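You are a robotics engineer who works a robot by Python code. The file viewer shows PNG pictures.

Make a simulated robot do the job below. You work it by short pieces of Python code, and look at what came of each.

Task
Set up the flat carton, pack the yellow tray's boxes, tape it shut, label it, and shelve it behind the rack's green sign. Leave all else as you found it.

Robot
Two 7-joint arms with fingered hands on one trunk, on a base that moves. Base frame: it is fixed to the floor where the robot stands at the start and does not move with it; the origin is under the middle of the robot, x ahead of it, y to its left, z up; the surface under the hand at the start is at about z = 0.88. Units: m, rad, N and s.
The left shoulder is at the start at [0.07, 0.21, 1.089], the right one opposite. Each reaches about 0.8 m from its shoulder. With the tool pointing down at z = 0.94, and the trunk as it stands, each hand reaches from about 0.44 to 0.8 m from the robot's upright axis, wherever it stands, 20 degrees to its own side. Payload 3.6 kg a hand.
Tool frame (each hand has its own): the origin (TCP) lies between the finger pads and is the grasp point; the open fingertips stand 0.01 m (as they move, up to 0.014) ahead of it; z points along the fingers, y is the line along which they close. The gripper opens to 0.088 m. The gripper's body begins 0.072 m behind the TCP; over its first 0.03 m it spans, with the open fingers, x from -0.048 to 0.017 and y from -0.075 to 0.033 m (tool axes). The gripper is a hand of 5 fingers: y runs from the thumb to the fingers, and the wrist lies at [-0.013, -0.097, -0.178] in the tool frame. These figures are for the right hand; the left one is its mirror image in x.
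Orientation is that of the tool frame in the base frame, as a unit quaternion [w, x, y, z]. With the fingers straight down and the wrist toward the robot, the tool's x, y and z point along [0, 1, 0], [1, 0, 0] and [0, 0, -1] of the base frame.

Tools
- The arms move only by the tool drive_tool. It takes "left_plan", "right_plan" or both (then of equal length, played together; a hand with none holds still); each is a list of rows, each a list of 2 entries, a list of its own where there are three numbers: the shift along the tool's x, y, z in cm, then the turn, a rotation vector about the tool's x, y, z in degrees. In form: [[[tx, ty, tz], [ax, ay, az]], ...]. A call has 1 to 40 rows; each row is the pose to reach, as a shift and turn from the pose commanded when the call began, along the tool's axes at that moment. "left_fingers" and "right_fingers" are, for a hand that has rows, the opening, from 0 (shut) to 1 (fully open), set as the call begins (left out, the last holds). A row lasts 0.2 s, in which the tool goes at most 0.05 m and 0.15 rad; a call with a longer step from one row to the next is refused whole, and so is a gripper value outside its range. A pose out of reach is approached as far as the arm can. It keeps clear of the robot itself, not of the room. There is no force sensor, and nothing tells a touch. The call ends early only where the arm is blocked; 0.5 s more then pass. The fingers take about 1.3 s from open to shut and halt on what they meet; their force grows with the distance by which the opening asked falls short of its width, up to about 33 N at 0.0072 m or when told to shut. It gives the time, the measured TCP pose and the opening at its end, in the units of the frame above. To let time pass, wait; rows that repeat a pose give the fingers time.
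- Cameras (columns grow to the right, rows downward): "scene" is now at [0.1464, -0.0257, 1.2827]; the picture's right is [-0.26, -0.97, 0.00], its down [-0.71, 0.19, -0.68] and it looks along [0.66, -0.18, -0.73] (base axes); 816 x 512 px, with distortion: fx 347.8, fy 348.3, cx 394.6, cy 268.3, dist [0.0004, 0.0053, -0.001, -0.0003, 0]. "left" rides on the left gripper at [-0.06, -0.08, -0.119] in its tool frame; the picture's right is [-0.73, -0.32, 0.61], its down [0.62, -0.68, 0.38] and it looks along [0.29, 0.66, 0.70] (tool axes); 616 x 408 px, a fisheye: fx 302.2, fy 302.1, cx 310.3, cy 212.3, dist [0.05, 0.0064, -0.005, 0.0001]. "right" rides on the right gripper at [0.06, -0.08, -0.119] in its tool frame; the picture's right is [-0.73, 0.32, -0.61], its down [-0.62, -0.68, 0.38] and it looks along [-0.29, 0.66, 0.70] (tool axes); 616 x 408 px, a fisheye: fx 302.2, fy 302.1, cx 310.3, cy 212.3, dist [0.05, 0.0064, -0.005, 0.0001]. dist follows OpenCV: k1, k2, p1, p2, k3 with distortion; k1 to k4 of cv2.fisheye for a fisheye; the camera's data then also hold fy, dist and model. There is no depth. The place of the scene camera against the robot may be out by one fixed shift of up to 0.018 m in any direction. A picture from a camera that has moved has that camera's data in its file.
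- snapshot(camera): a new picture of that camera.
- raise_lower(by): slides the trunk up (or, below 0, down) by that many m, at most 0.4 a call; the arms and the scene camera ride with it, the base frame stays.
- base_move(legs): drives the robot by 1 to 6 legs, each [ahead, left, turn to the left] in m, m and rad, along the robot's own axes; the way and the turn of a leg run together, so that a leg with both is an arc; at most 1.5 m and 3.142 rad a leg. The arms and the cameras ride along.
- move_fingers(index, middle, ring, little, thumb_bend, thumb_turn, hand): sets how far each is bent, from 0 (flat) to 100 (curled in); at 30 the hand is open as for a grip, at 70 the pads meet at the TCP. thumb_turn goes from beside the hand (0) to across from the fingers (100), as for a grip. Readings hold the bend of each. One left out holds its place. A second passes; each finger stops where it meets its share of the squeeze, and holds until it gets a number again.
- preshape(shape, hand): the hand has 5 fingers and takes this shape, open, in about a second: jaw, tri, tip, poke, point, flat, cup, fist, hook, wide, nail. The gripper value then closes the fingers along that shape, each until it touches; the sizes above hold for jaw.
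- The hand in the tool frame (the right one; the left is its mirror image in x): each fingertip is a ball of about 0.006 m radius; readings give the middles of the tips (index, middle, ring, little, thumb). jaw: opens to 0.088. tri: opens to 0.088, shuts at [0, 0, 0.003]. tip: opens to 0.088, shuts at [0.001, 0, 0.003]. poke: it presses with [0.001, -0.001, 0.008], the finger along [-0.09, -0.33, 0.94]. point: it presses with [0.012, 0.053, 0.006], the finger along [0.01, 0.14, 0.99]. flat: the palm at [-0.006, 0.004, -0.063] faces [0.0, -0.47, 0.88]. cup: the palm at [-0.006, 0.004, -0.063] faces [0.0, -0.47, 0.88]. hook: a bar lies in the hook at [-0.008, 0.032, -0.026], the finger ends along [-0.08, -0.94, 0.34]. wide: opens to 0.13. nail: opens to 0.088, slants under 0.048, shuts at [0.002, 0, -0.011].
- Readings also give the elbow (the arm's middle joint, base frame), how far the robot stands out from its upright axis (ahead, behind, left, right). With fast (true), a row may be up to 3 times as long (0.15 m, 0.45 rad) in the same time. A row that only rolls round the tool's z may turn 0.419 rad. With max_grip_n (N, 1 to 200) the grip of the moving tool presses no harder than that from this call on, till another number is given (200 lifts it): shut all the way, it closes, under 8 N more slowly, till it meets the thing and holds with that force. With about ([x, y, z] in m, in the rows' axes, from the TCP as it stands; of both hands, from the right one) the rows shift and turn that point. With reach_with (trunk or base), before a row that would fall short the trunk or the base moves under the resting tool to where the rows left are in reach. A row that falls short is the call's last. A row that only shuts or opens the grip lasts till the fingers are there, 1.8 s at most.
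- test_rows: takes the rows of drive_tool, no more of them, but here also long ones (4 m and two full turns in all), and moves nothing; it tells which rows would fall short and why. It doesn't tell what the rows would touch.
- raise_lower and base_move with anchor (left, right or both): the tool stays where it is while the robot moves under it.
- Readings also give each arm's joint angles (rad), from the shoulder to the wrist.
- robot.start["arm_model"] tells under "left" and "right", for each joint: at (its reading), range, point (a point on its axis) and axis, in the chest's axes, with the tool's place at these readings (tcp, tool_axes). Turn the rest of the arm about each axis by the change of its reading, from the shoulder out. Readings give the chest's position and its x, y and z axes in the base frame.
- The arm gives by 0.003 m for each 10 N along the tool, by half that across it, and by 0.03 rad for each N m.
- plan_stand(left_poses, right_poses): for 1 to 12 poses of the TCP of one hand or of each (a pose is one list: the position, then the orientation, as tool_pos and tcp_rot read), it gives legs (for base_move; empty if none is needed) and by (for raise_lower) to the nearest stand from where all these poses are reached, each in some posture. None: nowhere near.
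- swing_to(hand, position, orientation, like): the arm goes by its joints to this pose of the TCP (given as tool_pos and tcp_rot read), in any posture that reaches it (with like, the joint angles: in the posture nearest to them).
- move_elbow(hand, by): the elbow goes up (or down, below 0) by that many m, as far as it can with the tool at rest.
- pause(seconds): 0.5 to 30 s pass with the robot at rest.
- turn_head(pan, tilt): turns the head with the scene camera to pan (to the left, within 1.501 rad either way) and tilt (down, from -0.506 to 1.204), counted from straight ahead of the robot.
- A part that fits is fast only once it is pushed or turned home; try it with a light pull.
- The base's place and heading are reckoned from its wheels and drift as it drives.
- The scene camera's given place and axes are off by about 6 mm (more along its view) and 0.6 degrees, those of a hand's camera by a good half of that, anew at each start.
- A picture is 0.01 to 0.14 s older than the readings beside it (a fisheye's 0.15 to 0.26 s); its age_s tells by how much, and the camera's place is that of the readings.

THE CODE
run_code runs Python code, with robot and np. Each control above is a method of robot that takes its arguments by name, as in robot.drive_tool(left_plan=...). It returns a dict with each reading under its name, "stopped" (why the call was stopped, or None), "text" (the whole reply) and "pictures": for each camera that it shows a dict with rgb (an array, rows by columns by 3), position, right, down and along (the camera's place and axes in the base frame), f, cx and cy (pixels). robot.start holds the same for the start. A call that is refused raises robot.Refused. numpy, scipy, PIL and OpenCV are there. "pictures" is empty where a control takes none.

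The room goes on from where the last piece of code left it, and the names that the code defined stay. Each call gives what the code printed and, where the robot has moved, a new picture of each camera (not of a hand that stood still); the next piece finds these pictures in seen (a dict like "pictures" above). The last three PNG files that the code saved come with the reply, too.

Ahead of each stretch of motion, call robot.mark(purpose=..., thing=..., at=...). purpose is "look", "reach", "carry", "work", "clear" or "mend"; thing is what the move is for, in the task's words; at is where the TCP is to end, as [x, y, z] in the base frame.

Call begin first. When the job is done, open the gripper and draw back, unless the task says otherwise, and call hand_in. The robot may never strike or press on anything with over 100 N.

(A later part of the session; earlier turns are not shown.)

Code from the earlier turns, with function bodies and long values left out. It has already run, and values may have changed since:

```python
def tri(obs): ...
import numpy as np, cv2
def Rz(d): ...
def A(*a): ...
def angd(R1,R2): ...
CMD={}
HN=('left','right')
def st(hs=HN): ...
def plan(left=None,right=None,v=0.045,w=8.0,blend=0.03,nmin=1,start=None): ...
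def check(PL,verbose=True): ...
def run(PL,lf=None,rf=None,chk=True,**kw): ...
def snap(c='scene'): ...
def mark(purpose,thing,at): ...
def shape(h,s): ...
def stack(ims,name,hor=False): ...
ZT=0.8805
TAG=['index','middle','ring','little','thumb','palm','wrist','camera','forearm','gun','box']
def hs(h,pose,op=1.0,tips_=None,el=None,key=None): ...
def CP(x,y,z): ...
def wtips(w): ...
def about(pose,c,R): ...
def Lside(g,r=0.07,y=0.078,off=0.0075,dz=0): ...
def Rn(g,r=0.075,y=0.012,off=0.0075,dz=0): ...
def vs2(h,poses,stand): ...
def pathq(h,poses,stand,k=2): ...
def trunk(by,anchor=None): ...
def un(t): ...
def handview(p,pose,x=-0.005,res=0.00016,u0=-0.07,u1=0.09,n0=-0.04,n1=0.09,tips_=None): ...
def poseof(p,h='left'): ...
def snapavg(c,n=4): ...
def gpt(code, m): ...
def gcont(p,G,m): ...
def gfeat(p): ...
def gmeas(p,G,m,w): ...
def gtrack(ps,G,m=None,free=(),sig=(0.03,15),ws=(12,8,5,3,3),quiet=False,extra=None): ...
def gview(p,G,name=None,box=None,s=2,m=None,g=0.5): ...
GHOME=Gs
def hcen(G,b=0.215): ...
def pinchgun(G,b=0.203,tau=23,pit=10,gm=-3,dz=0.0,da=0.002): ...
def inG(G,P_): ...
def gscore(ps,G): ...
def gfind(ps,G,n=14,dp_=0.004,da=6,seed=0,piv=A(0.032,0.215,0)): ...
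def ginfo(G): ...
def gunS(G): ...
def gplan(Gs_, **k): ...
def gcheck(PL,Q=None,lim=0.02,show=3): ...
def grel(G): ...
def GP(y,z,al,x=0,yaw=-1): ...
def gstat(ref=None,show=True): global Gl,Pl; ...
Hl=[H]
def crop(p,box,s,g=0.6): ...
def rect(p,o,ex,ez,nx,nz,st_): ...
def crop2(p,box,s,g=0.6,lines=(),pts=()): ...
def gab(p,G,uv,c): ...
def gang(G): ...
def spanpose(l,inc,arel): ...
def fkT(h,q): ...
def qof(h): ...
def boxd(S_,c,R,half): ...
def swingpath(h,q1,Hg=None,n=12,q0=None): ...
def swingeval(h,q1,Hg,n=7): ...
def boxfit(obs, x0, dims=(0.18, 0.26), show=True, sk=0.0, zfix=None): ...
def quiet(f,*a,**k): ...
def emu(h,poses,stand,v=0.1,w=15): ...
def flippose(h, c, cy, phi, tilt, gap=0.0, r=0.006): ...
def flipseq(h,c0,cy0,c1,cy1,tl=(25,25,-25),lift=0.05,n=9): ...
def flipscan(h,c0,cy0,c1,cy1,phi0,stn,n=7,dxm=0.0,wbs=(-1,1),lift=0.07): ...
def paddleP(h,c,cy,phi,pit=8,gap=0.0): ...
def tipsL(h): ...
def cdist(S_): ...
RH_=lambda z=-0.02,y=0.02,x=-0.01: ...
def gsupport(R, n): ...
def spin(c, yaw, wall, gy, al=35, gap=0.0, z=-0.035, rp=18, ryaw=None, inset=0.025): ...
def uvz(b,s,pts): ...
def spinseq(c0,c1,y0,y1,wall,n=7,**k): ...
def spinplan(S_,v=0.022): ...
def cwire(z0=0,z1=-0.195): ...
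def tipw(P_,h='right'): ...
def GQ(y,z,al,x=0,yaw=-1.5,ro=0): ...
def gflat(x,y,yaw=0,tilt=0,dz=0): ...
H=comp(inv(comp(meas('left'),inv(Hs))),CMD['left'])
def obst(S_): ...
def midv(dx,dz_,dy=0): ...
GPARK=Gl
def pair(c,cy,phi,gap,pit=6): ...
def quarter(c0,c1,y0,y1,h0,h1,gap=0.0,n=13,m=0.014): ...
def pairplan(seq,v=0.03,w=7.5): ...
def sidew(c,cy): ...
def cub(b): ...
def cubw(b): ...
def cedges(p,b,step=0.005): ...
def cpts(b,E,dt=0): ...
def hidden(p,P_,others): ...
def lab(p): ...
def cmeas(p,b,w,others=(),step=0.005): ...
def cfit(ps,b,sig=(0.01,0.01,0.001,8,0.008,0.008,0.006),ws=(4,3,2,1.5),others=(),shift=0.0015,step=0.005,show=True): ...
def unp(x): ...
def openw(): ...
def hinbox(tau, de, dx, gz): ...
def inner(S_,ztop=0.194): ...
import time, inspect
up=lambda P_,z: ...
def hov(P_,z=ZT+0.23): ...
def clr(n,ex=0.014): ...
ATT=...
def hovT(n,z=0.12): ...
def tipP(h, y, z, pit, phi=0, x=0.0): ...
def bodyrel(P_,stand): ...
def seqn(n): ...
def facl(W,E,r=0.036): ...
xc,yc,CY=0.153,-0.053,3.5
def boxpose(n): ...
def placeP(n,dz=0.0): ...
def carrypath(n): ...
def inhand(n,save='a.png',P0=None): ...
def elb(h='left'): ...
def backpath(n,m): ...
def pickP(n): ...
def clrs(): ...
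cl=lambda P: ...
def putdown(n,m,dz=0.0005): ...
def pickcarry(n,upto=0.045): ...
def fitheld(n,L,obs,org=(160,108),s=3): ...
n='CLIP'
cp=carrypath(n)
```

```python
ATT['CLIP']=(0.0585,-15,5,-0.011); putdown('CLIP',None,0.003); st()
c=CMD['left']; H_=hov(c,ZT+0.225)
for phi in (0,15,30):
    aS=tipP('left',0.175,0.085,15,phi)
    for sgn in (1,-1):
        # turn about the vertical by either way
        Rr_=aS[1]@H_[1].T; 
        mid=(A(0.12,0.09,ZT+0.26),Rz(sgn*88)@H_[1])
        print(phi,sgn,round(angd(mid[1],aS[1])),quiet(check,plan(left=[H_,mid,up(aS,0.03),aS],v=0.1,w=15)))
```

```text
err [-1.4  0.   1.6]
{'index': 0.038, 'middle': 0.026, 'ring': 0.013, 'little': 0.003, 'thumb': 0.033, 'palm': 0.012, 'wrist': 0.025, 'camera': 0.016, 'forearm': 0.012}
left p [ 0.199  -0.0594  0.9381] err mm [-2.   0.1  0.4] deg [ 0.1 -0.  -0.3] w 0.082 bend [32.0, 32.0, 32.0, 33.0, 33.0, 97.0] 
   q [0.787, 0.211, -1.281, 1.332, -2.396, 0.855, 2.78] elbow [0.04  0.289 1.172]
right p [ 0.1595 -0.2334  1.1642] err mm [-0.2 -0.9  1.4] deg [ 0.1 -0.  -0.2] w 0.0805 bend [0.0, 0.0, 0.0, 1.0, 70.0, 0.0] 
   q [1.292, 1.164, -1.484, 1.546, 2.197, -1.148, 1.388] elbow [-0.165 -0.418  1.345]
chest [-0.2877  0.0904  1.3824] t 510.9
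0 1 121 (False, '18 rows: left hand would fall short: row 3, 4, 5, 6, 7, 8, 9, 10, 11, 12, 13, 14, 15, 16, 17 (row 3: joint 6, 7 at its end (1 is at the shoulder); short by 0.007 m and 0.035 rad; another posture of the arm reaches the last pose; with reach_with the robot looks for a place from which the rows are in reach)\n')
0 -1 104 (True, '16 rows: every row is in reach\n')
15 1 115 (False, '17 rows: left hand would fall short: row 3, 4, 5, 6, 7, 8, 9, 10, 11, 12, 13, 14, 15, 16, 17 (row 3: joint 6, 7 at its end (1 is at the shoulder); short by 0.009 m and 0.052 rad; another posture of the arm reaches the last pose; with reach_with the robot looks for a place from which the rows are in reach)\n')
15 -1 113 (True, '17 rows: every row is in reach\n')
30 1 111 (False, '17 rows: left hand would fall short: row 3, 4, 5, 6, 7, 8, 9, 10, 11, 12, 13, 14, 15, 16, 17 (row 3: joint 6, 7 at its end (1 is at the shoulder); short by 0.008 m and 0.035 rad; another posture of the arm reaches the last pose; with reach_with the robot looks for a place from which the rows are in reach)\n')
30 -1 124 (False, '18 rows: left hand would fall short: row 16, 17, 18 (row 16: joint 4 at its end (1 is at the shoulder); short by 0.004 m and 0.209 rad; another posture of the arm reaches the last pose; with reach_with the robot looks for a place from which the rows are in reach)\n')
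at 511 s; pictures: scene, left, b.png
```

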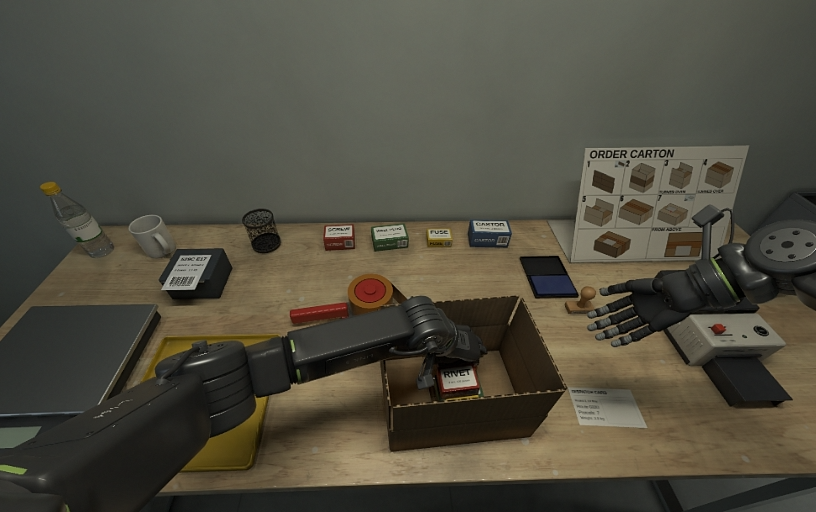

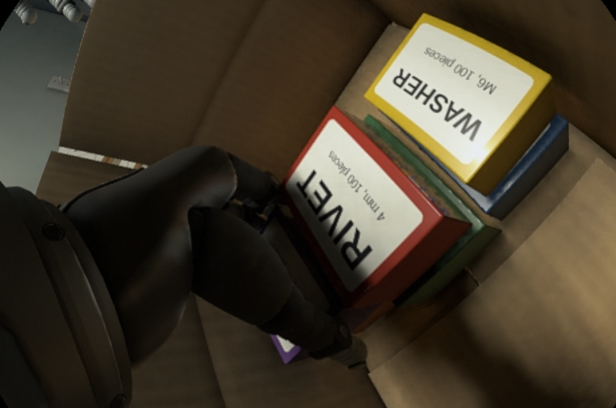

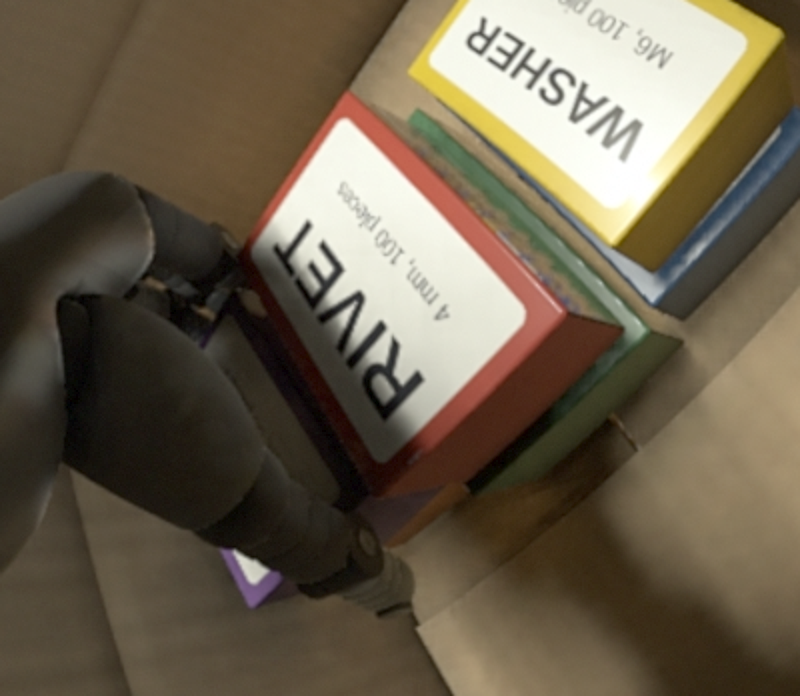

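```python
TF={'right':tipsL('right')}; TF['left']=TF['right']*A(-1,1,1); print(TF['right'])
def sflap(h,g,r,pit,phi=8,x=0.004,off=0.0075):
    a=np.radians(g); return tipP(h,0.1285-r*np.sin(a)+off*np.cos(a),-0.0015+r*np.cos(a)+off*np.sin(a),pit,phi,x)
GS=[(-12,0.072,14),(0,0.07,14),(15,0.07,14),(30,0.068,14),(45,0.066,14),(60,0.064,13),(75,0.062,12),(90,0.06,10),(105,0.06,8),(120,0.06,6),(135,0.06,4),(150,0.06,2),(160,0.06,1),(168,0.06,0)]
for h in HN:
    print(h)
    for g,r,p in GS[::2]+GS[-1:]:
        P_=sflap(h,g,r,p); S_=hs(h,P_,tips_=TF[h]); l=(S_[:,:3]-CP(0,0,0))@Rz(CY)
        up_=np.maximum(l[:,2]-0.092,0); dl=np.where(up_>0,np.hypot(0.087-np.abs(l[:,0]),up_),0.087-np.abs(l[:,0]))-S_[:,3]
        ds=boxd(S_,CP(0,-0.005,-0.065),Rz(CY),A(0.085,0.045,0.037))
        dh=np.hypot(np.abs(l[:,1])-0.1285,l[:,2])-S_[:,3]
        print(g,'long',dl.min().round(3),TAG[int(S_[dl.argmin(),4])],'stack',ds.min().round(3),TAG[int(S_[ds.argmin(),4])],'hinge',dh.min().round(3),'mid',(np.abs(l[:,1])-S_[:,3]).min().round(3))
aS=tipP('left',0.175,0.085,14,8); bS=tipP('right',0.175,0.085,14,8)
mid=(A(0.12,0.09,ZT+0.26),Rz(-88)@H_[1])
PLa=plan(left=[H_,mid,aS]); print(len(PLa['left']),[round(float(inner(hs('left',P_,tips_=wtips(0.083))).min()),3) for P_ in PLa['left'][:12]],[cdist(hs('left',(P_[0]-A(0,0,0.09),P_[1]),tips_=wtips(0.083)))[0] for P_ in PLa['left'][6:]])
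full=plan(left=[H_,mid,aS]+[sflap('left',*g) for g in GS[1::2]],v=0.1,w=15); check(full)
check(plan(right=[bS]+[sflap('right',*g) for g in GS]))
```

```text
[[ 0.0098  0.0817 -0.0188]
 [-0.0096  0.0887 -0.0165]
 [-0.0281  0.0814 -0.0197]
 [-0.0453  0.0626 -0.0309]
 [ 0.0339  0.0475 -0.0397]]
left
-12 long 0.045 little stack 0.141 middle hinge 0.065 mid 0.146
15 long 0.045 little stack 0.118 middle hinge 0.063 mid 0.113
45 long 0.041 thumb stack 0.086 middle hinge 0.059 mid 0.082
75 long 0.04 thumb stack 0.053 middle hinge 0.055 mid 0.066
105 long 0.037 palm stack 0.029 middle hinge 0.047 mid 0.063
135 long 0.034 palm stack 0.035 index hinge 0.028 mid 0.071
160 long 0.034 palm stack 0.055 index hinge 0.009 mid 0.085
168 long 0.033 palm stack 0.062 index hinge 0.003 mid 0.091
right
-12 long 0.045 little stack 0.134 middle hinge 0.065 mid 0.146
15 long 0.045 little stack 0.112 middle hinge 0.063 mid 0.113
45 long 0.041 thumb stack 0.081 middle hinge 0.059 mid 0.082
75 long 0.04 thumb stack 0.048 middle hinge 0.055 mid 0.066
105 long 0.037 palm stack 0.021 middle hinge 0.047 mid 0.063
135 long 0.034 palm stack 0.025 index hinge 0.028 mid 0.071
160 long 0.034 palm stack 0.045 index hinge 0.009 mid 0.085
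168 long 0.033 palm stack 0.052 index hinge 0.003 mid 0.091
30 [0.001, 0.001, 0.001, 0.02, 0.043, 0.051, 0.053, 0.056, 0.053, 0.051, 0.052, 0.054] [0.03, 0.033, 0.036, 0.039, 0.043, 0.046, 0.049, 0.052, 0.055, 0.057, 0.054, 0.052, 0.05, 0.047, 0.045, 0.043, 0.041, 0.039, 0.037, 0.035, 0.033, 0.031, 0.03, 0.03]
19 rows: every row is in reach
8 rows: every row is in reach
at 511 s; pictures: scene
```

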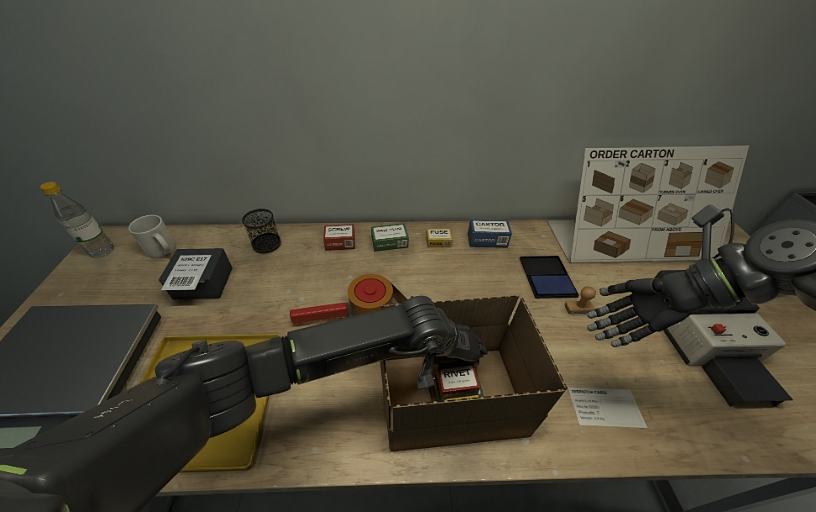

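```python
GS=[(-12,0.072,14),(0,0.07,14),(15,0.07,14),(30,0.068,14),(45,0.066,14),(60,0.064,13),(75,0.062,12),(90,0.06,10),(105,0.06,8),(120,0.06,5),(135,0.06,2),(150,0.06,-1),(160,0.06,-3),(168,0.06,-4)]
mark('clear','CLIP box',H_[0]); PL=plan(left=[H_,mid,aS],right=[CMD['right'],CMD['right'],bS]); 
k=6; run({h:PL[h] for h in HN}); mark('reach','short top flaps',aS[0]); shape('left','flat'); st()
SP=snapavg('scene'); Rr=snapavg('right'); L=snapavg('left')
stack([crop2(SP,(340,260,600,460),4,0.6,cwire(-0.102,0.09)),crop2(Rr,(100,100,420,400),3,0.6,cwire(-0.102,0.09))],'a.png',hor=True)
```

```text
left p [0.1408 0.085  1.15  ] err mm [-1.4 -0.3 -0.2] deg [-0.1  0.   0.3] w 0.0001 bend [0.0, 2.0, 2.0, 3.0, 34.0, 19.0] 
   q [1.473, 1.061, -1.829, 2.278, -1.937, 0.654, -0.068] elbow [0.027 0.509 1.359]
right p [ 0.1588 -0.1908  1.1512] err mm [-0.4  0.7  1. ] deg [ 0.3 -0.3 -0.3] w 0.0805 bend [0.0, 0.0, 0.0, 1.0, 70.0, 0.0] 
   q [1.311, 1.094, -1.518, 1.604, 2.129, -1.143, 1.59] elbow [-0.146 -0.407  1.339]
chest [-0.2866  0.0929  1.3824] t 519.5
at 520 s; pictures: scene, right, left, a.png
```

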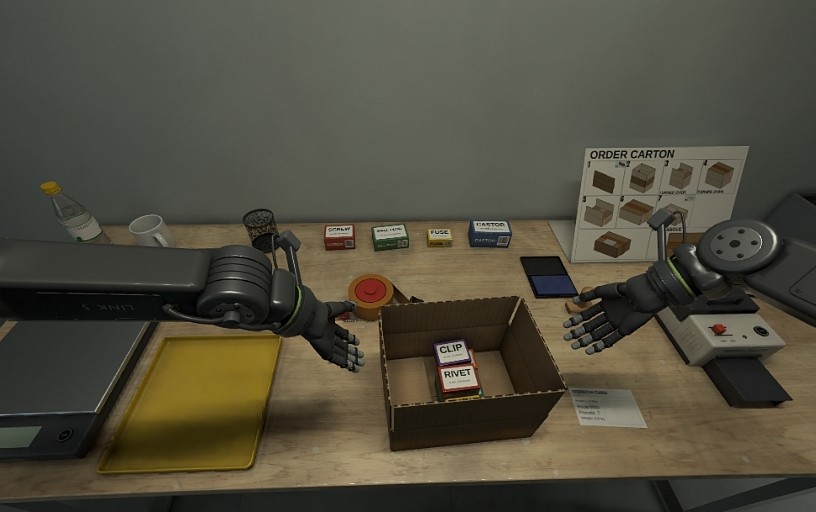

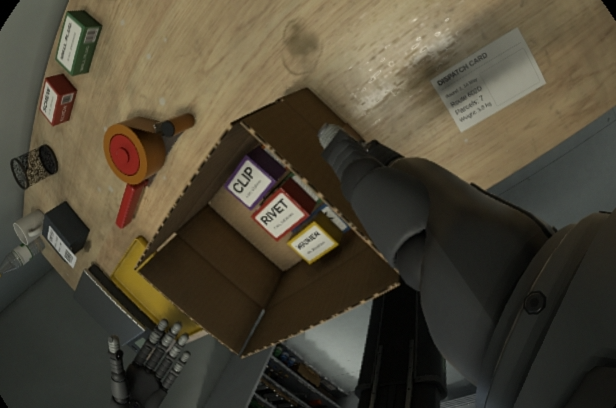

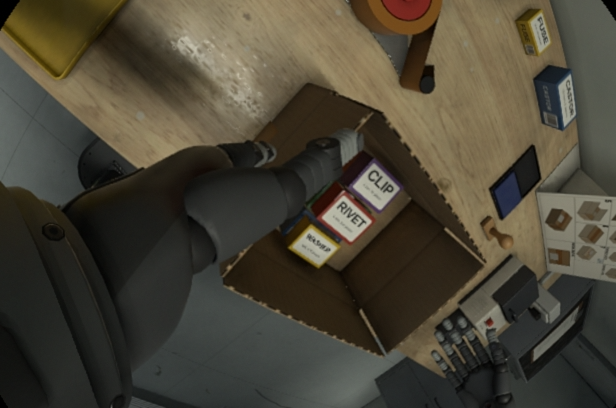

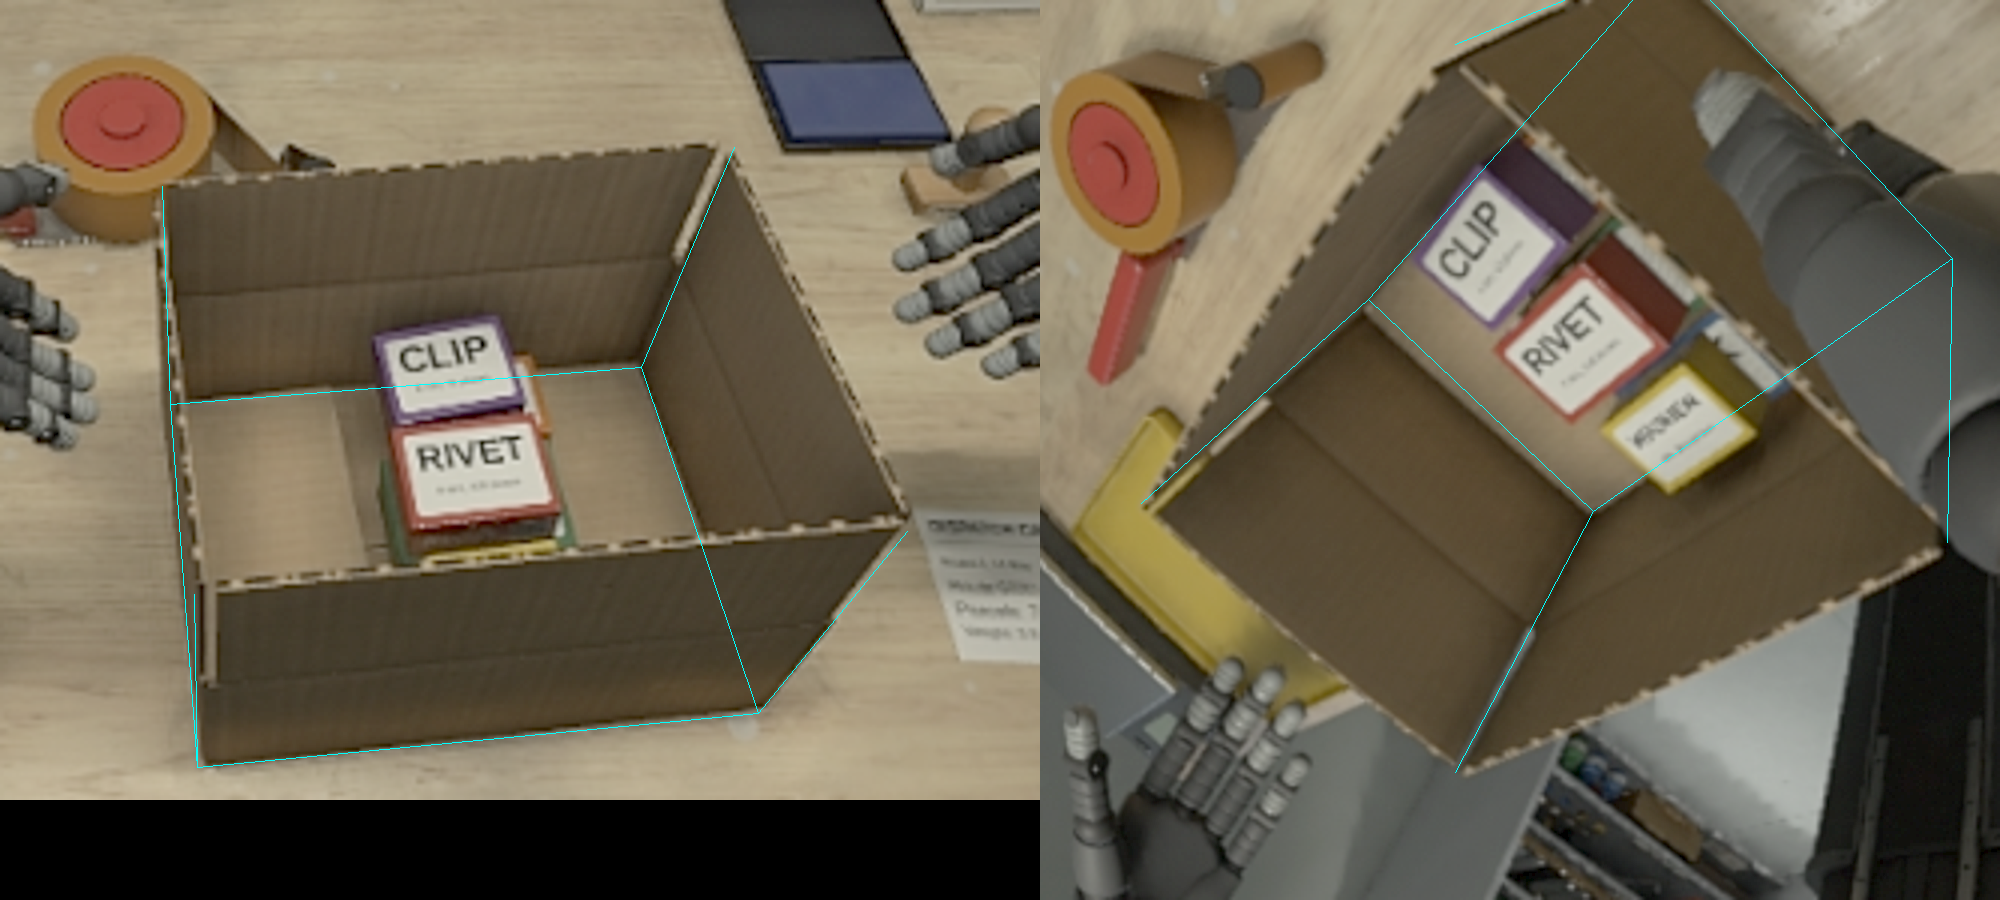

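```python
seq=[(sflap('left',*g),sflap('right',*g)) for g in GS]
mark('work','short top flaps',seq[-1][0][0]); run(pairplan(seq[:9],v=0.03)); st(); print(tipsL('left'))
SP=snap(); stack([crop(SP,(320,240,620,460),4,0.6)],'a.png')
```

```text
left p [ 0.1515 -0.0297  1.0515] err mm [-2.3 -0.6  0.3] deg [ 0.2 -0.2 -0.2] w 0.0001 bend [0.0, 3.0, 1.0, 2.0, 32.0, 0.0] 
   q [1.276, 0.562, -1.827, 1.918, -2.236, 0.735, 0.22] elbow [0.095 0.383 1.298]
right p [ 0.1556 -0.0761  1.0528] err mm [-1.1  0.5  1.6] deg [-0.2  0.  -0.3] w 0.0805 bend [0.0, 2.0, 0.0, 1.0, 70.0, 0.0] 
   q [1.246, 0.86, -1.702, 1.719, 1.782, -0.82, 1.948] elbow [-0.091 -0.372  1.308]
chest [-0.287   0.0928  1.3822] t 522.2
[[-0.0102  0.0811 -0.0215]
 [ 0.0092  0.0865 -0.0139]
 [ 0.0262  0.0821 -0.0202]
 [ 0.0457  0.0617 -0.0285]
 [-0.0344  0.0477 -0.0392]]
at 522 s; pictures: scene, right, left, a.png
```

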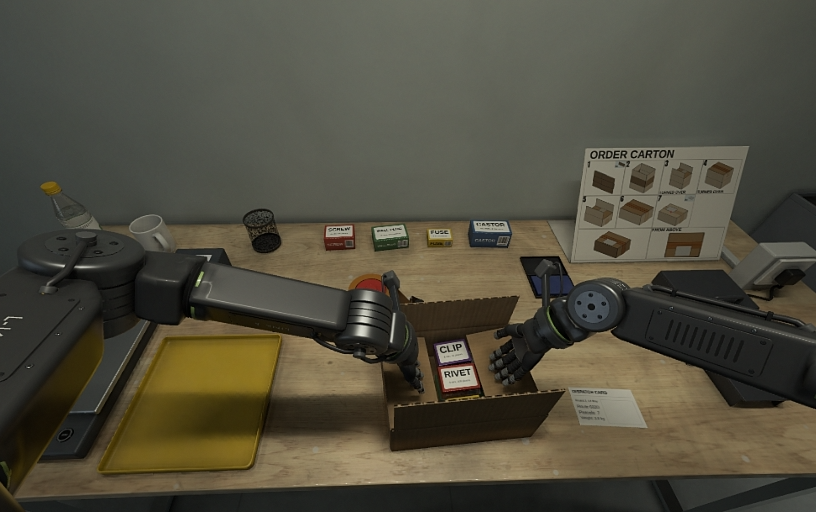

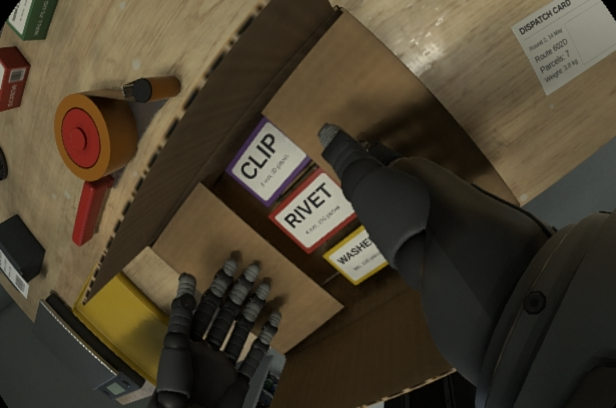

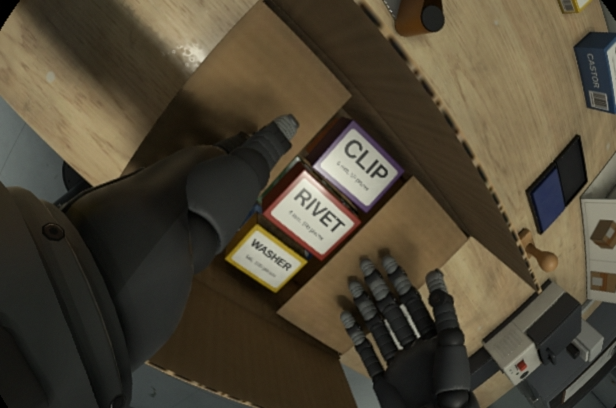

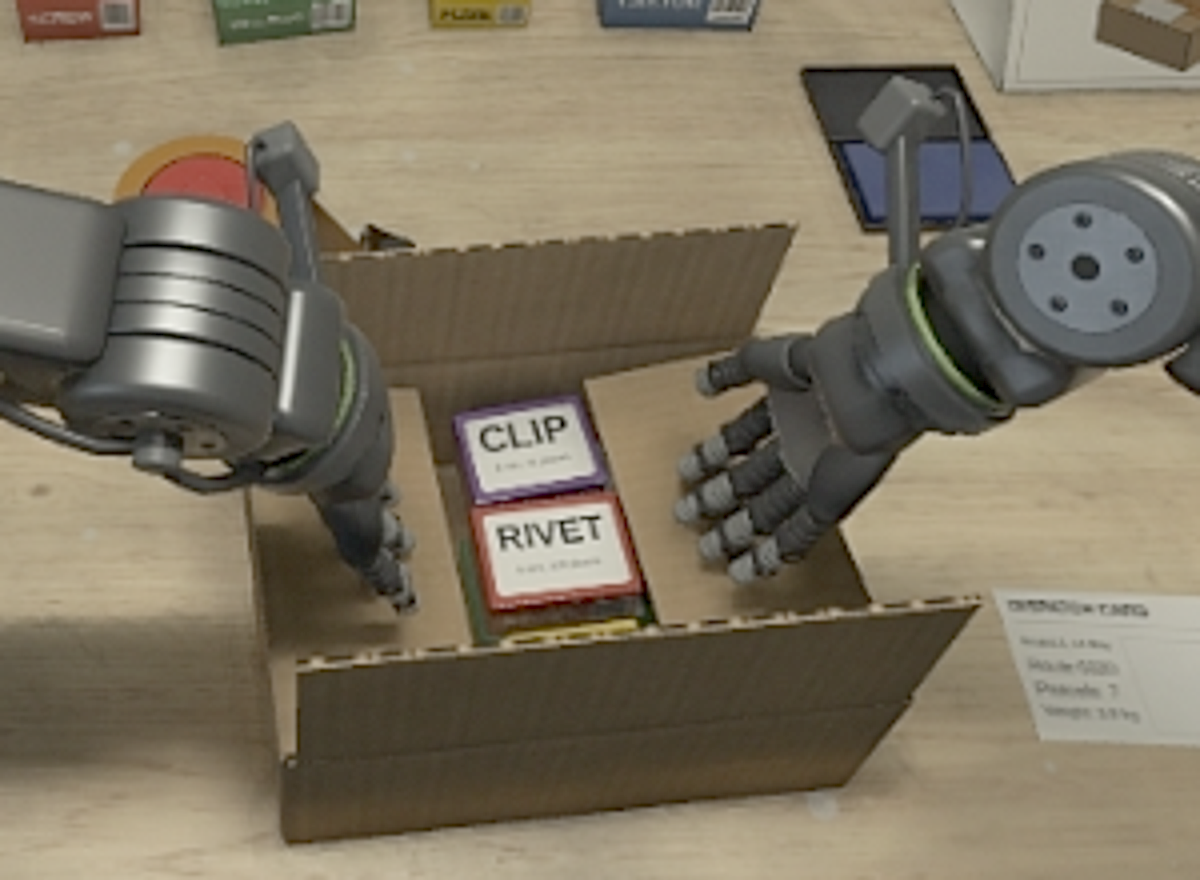

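```python
run(pairplan(seq[9:],v=0.02)); st(); Rr=snap('right'); L=snap('left')
back=[seq[i] for i in (11,9,7)]+[(tipP('left',0.085,0.045,12,8),tipP('right',0.085,0.045,12,8))]
mark('clear','short top flaps',back[-1][0][0]); run(pairplan(back,v=0.03))
SP=snapavg('scene'); stack([crop(Rr,(60,60,460,400),2,0.6),crop(SP,(320,240,620,460),4,0.6)],'a.png',hor=True)
```

```text
left p [ 0.1508 -0.0045  0.9906] err mm [-3.  -0.3 -0.9] deg [-0.2 -0.2  0.1] w 0.0001 bend [0.0, 0.0, 0.0, 2.0, 32.0, 0.0] 
   q [1.253, 0.494, -1.913, 1.827, -2.239, 0.848, 0.237] elbow [0.098 0.362 1.288]
right p [ 0.1605 -0.0981  0.9933] err mm [0.8 3.2 1.8] deg [ 0.3 -0.2 -0. ] w 0.0805 bend [0.0, 1.0, 0.0, 1.0, 70.0, 0.0] 
   q [1.26, 0.799, -1.833, 1.66, 1.55, -0.785, 2.103] elbow [-0.078 -0.362  1.302]
chest [-0.2882  0.0921  1.3808] t 524.0
at 526 s; pictures: scene, right, left, a.png
```

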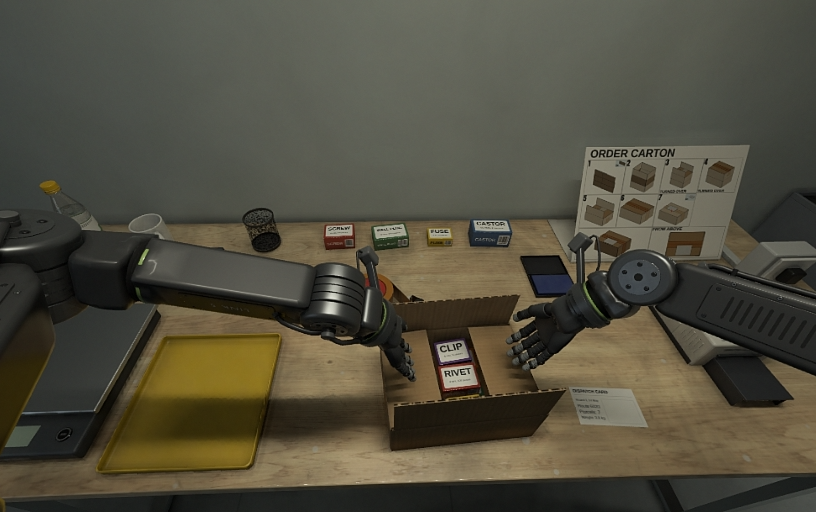

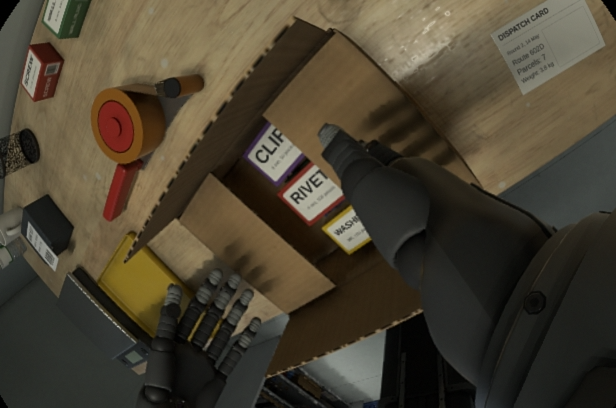

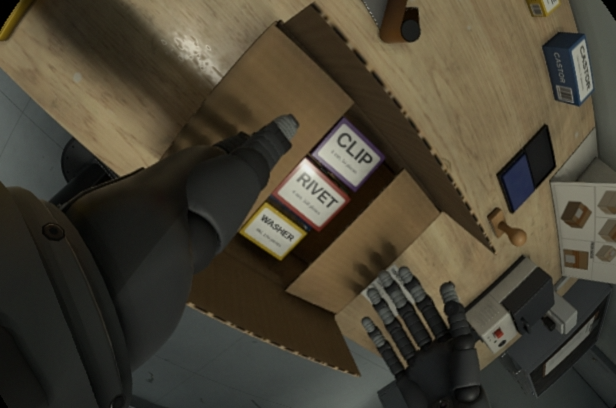

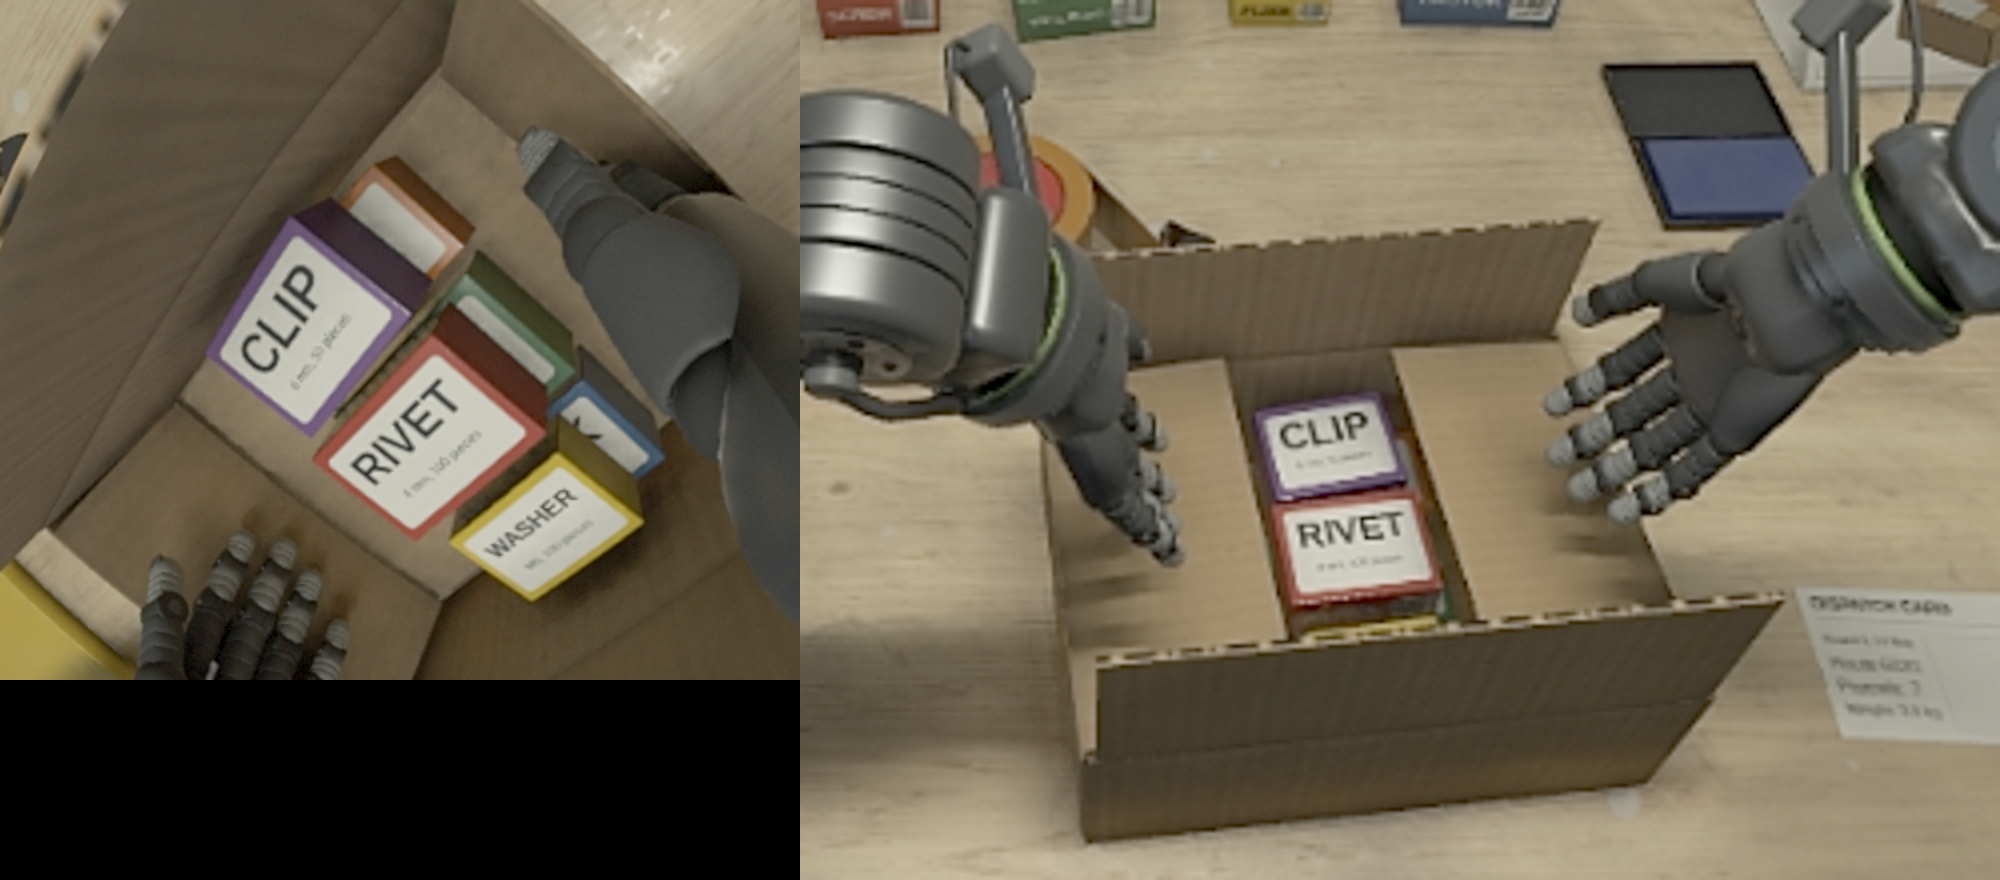

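```python
Rr=snapavg('right'); L=snapavg('left')
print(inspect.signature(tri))
for nm,s_,l_,r_ in (('right',(593,349),(405,168),(262,116)),('left',(425,360),(354,106),(212,174))):
    try:
        P=tri([(SP,uvz((320,240),4,[s_])[0]),(L,l_),(Rr,r_)]); print(nm,P, cl(P[0] if isinstance(P,tuple) else P))
    except Exception as e: print(e)
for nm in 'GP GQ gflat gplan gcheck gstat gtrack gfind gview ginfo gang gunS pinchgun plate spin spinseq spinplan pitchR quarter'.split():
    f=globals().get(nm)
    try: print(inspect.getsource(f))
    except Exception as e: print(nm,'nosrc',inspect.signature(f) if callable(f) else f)
print(H,Hl,GPARK,GHOME)
```

```text
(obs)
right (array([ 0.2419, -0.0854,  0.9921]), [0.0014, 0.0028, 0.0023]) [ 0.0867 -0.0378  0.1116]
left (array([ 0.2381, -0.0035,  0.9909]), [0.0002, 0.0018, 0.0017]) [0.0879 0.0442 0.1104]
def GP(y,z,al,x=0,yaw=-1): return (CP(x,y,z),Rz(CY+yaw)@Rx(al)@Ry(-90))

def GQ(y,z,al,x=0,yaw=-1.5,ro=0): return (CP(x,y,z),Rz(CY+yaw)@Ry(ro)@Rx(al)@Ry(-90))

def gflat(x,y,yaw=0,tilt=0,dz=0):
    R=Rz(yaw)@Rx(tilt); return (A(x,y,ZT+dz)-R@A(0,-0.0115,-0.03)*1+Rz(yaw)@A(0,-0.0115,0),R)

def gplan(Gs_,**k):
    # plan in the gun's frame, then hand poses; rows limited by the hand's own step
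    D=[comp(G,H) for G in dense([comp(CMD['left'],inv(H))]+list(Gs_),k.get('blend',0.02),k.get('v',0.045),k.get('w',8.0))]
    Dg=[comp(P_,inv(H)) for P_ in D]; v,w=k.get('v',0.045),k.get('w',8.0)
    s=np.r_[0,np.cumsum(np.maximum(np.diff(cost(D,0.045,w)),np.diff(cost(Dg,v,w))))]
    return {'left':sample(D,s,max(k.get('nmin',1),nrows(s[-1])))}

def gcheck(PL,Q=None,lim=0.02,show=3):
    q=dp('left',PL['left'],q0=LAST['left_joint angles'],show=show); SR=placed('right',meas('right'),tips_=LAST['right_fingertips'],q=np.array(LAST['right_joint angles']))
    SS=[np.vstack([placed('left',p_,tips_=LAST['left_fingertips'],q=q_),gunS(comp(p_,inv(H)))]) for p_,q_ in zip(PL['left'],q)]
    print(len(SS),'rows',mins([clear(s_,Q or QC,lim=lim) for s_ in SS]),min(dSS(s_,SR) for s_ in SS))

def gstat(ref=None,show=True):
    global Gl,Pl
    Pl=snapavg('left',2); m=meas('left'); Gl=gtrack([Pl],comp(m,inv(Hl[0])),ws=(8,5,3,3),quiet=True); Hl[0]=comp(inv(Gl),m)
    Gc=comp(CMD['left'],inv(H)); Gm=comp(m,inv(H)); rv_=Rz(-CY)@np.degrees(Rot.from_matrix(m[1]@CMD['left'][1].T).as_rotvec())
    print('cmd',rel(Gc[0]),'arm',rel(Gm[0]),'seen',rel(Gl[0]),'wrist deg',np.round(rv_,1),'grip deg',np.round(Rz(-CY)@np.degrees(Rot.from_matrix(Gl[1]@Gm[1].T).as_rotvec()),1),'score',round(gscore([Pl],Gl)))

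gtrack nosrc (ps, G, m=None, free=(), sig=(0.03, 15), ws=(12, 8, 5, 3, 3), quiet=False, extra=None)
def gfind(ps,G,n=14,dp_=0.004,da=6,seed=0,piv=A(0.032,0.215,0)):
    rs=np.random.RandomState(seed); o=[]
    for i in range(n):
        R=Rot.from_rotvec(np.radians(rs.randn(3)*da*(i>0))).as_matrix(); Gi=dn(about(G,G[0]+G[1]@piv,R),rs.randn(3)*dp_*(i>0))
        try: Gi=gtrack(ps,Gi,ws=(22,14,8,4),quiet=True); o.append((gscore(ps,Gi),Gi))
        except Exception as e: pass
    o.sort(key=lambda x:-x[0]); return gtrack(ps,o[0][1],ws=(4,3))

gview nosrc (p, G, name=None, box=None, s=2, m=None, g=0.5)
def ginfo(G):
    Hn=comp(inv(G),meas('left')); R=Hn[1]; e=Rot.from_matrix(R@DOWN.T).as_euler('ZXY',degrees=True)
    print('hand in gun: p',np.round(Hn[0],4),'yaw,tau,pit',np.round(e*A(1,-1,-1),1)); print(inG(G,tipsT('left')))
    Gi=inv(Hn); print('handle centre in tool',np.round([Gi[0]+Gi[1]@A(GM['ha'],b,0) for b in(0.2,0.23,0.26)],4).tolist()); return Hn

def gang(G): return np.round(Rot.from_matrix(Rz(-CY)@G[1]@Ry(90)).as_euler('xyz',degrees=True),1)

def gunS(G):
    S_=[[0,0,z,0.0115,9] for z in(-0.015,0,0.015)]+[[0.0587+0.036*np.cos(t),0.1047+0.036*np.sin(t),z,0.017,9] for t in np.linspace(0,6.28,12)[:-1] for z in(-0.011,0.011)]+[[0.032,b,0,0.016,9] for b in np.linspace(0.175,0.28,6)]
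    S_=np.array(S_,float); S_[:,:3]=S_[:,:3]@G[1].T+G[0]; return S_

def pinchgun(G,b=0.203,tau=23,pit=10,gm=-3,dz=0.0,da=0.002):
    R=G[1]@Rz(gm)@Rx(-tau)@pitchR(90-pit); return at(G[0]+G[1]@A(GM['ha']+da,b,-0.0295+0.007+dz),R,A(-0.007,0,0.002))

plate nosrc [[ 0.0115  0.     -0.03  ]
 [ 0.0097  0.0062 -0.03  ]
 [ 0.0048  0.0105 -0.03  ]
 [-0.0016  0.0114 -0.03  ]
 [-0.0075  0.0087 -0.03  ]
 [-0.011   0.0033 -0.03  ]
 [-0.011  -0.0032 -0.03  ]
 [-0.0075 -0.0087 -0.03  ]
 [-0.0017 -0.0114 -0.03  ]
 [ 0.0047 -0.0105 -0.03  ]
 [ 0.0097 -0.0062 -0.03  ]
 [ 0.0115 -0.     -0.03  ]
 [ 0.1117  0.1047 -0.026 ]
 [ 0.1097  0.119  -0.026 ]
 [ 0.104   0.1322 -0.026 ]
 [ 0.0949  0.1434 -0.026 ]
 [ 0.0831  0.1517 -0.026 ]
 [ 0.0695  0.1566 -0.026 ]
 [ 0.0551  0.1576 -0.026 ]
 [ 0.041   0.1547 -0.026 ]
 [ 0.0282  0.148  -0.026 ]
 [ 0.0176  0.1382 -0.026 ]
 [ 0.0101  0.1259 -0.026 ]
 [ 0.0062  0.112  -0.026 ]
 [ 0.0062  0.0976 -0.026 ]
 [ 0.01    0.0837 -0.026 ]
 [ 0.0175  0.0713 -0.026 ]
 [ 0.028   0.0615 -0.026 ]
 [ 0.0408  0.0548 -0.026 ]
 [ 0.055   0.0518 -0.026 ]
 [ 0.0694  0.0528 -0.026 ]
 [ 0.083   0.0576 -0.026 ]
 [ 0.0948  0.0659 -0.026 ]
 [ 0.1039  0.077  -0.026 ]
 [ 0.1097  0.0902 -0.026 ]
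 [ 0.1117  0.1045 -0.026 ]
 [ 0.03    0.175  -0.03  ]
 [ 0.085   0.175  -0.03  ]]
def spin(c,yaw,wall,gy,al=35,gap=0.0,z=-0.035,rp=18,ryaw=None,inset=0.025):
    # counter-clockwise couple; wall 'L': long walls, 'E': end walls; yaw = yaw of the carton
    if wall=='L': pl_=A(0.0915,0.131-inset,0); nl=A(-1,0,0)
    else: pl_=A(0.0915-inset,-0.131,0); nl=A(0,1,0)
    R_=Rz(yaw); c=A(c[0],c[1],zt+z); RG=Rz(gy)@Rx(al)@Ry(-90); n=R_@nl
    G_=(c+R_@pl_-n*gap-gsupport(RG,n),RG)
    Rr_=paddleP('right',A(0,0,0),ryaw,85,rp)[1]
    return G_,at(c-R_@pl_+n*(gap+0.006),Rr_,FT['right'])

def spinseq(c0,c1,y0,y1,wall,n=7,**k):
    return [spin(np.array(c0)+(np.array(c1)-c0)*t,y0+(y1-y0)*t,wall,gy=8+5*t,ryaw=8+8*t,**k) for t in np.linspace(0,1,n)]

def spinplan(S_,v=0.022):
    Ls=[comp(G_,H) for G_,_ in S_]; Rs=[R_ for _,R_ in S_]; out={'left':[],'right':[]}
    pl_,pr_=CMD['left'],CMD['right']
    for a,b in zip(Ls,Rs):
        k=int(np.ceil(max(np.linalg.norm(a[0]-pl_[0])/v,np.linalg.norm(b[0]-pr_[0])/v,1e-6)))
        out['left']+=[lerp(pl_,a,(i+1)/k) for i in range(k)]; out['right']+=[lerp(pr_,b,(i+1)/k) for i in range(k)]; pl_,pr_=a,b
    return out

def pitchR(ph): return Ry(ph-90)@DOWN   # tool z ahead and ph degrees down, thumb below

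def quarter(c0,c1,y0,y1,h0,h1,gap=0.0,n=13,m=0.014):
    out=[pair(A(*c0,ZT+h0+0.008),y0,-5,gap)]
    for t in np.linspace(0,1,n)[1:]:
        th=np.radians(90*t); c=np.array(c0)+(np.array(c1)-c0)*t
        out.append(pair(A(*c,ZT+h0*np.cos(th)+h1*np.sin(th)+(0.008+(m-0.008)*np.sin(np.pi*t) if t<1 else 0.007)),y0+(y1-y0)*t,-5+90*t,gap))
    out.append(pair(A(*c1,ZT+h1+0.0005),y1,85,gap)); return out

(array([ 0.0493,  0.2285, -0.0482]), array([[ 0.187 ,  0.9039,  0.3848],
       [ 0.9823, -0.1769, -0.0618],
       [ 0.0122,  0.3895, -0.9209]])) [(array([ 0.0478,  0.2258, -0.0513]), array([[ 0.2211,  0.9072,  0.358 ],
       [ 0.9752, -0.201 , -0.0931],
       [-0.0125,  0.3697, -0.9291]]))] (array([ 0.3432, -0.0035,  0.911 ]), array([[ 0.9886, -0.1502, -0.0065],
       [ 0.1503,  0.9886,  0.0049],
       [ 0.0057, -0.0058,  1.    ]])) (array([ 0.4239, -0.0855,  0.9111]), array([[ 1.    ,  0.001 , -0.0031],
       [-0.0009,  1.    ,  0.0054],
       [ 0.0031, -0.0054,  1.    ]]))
at 526 s; pictures: none, as the robot has not moved
```

```python
def fl(sy,g,zh=0.0,L_=0.088):
    a=np.radians(g); yh=sy*0.1285; 
    return [[CP(x,yh,zh),CP(x,yh-sy*L_*np.sin(a),zh+L_*np.cos(a))] for x in(-0.085,0.085)]+[[CP(x,yh-sy*L_*np.sin(a),zh+L_*np.cos(a)) for x in np.linspace(-0.085,0.085,6)]]
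ln=fl(1,90)+fl(-1,90)
stack([crop2(L,(260,0,520,340),3,0.6,ln),crop2(Rr,(140,0,400,340),3,0.6,ln)],'a.png',hor=True)
stack([crop2(SP,(370,290,570,450),6,0.6,ln)],'b.png')
```

```text
at 526 s; pictures: a.png, b.png
```

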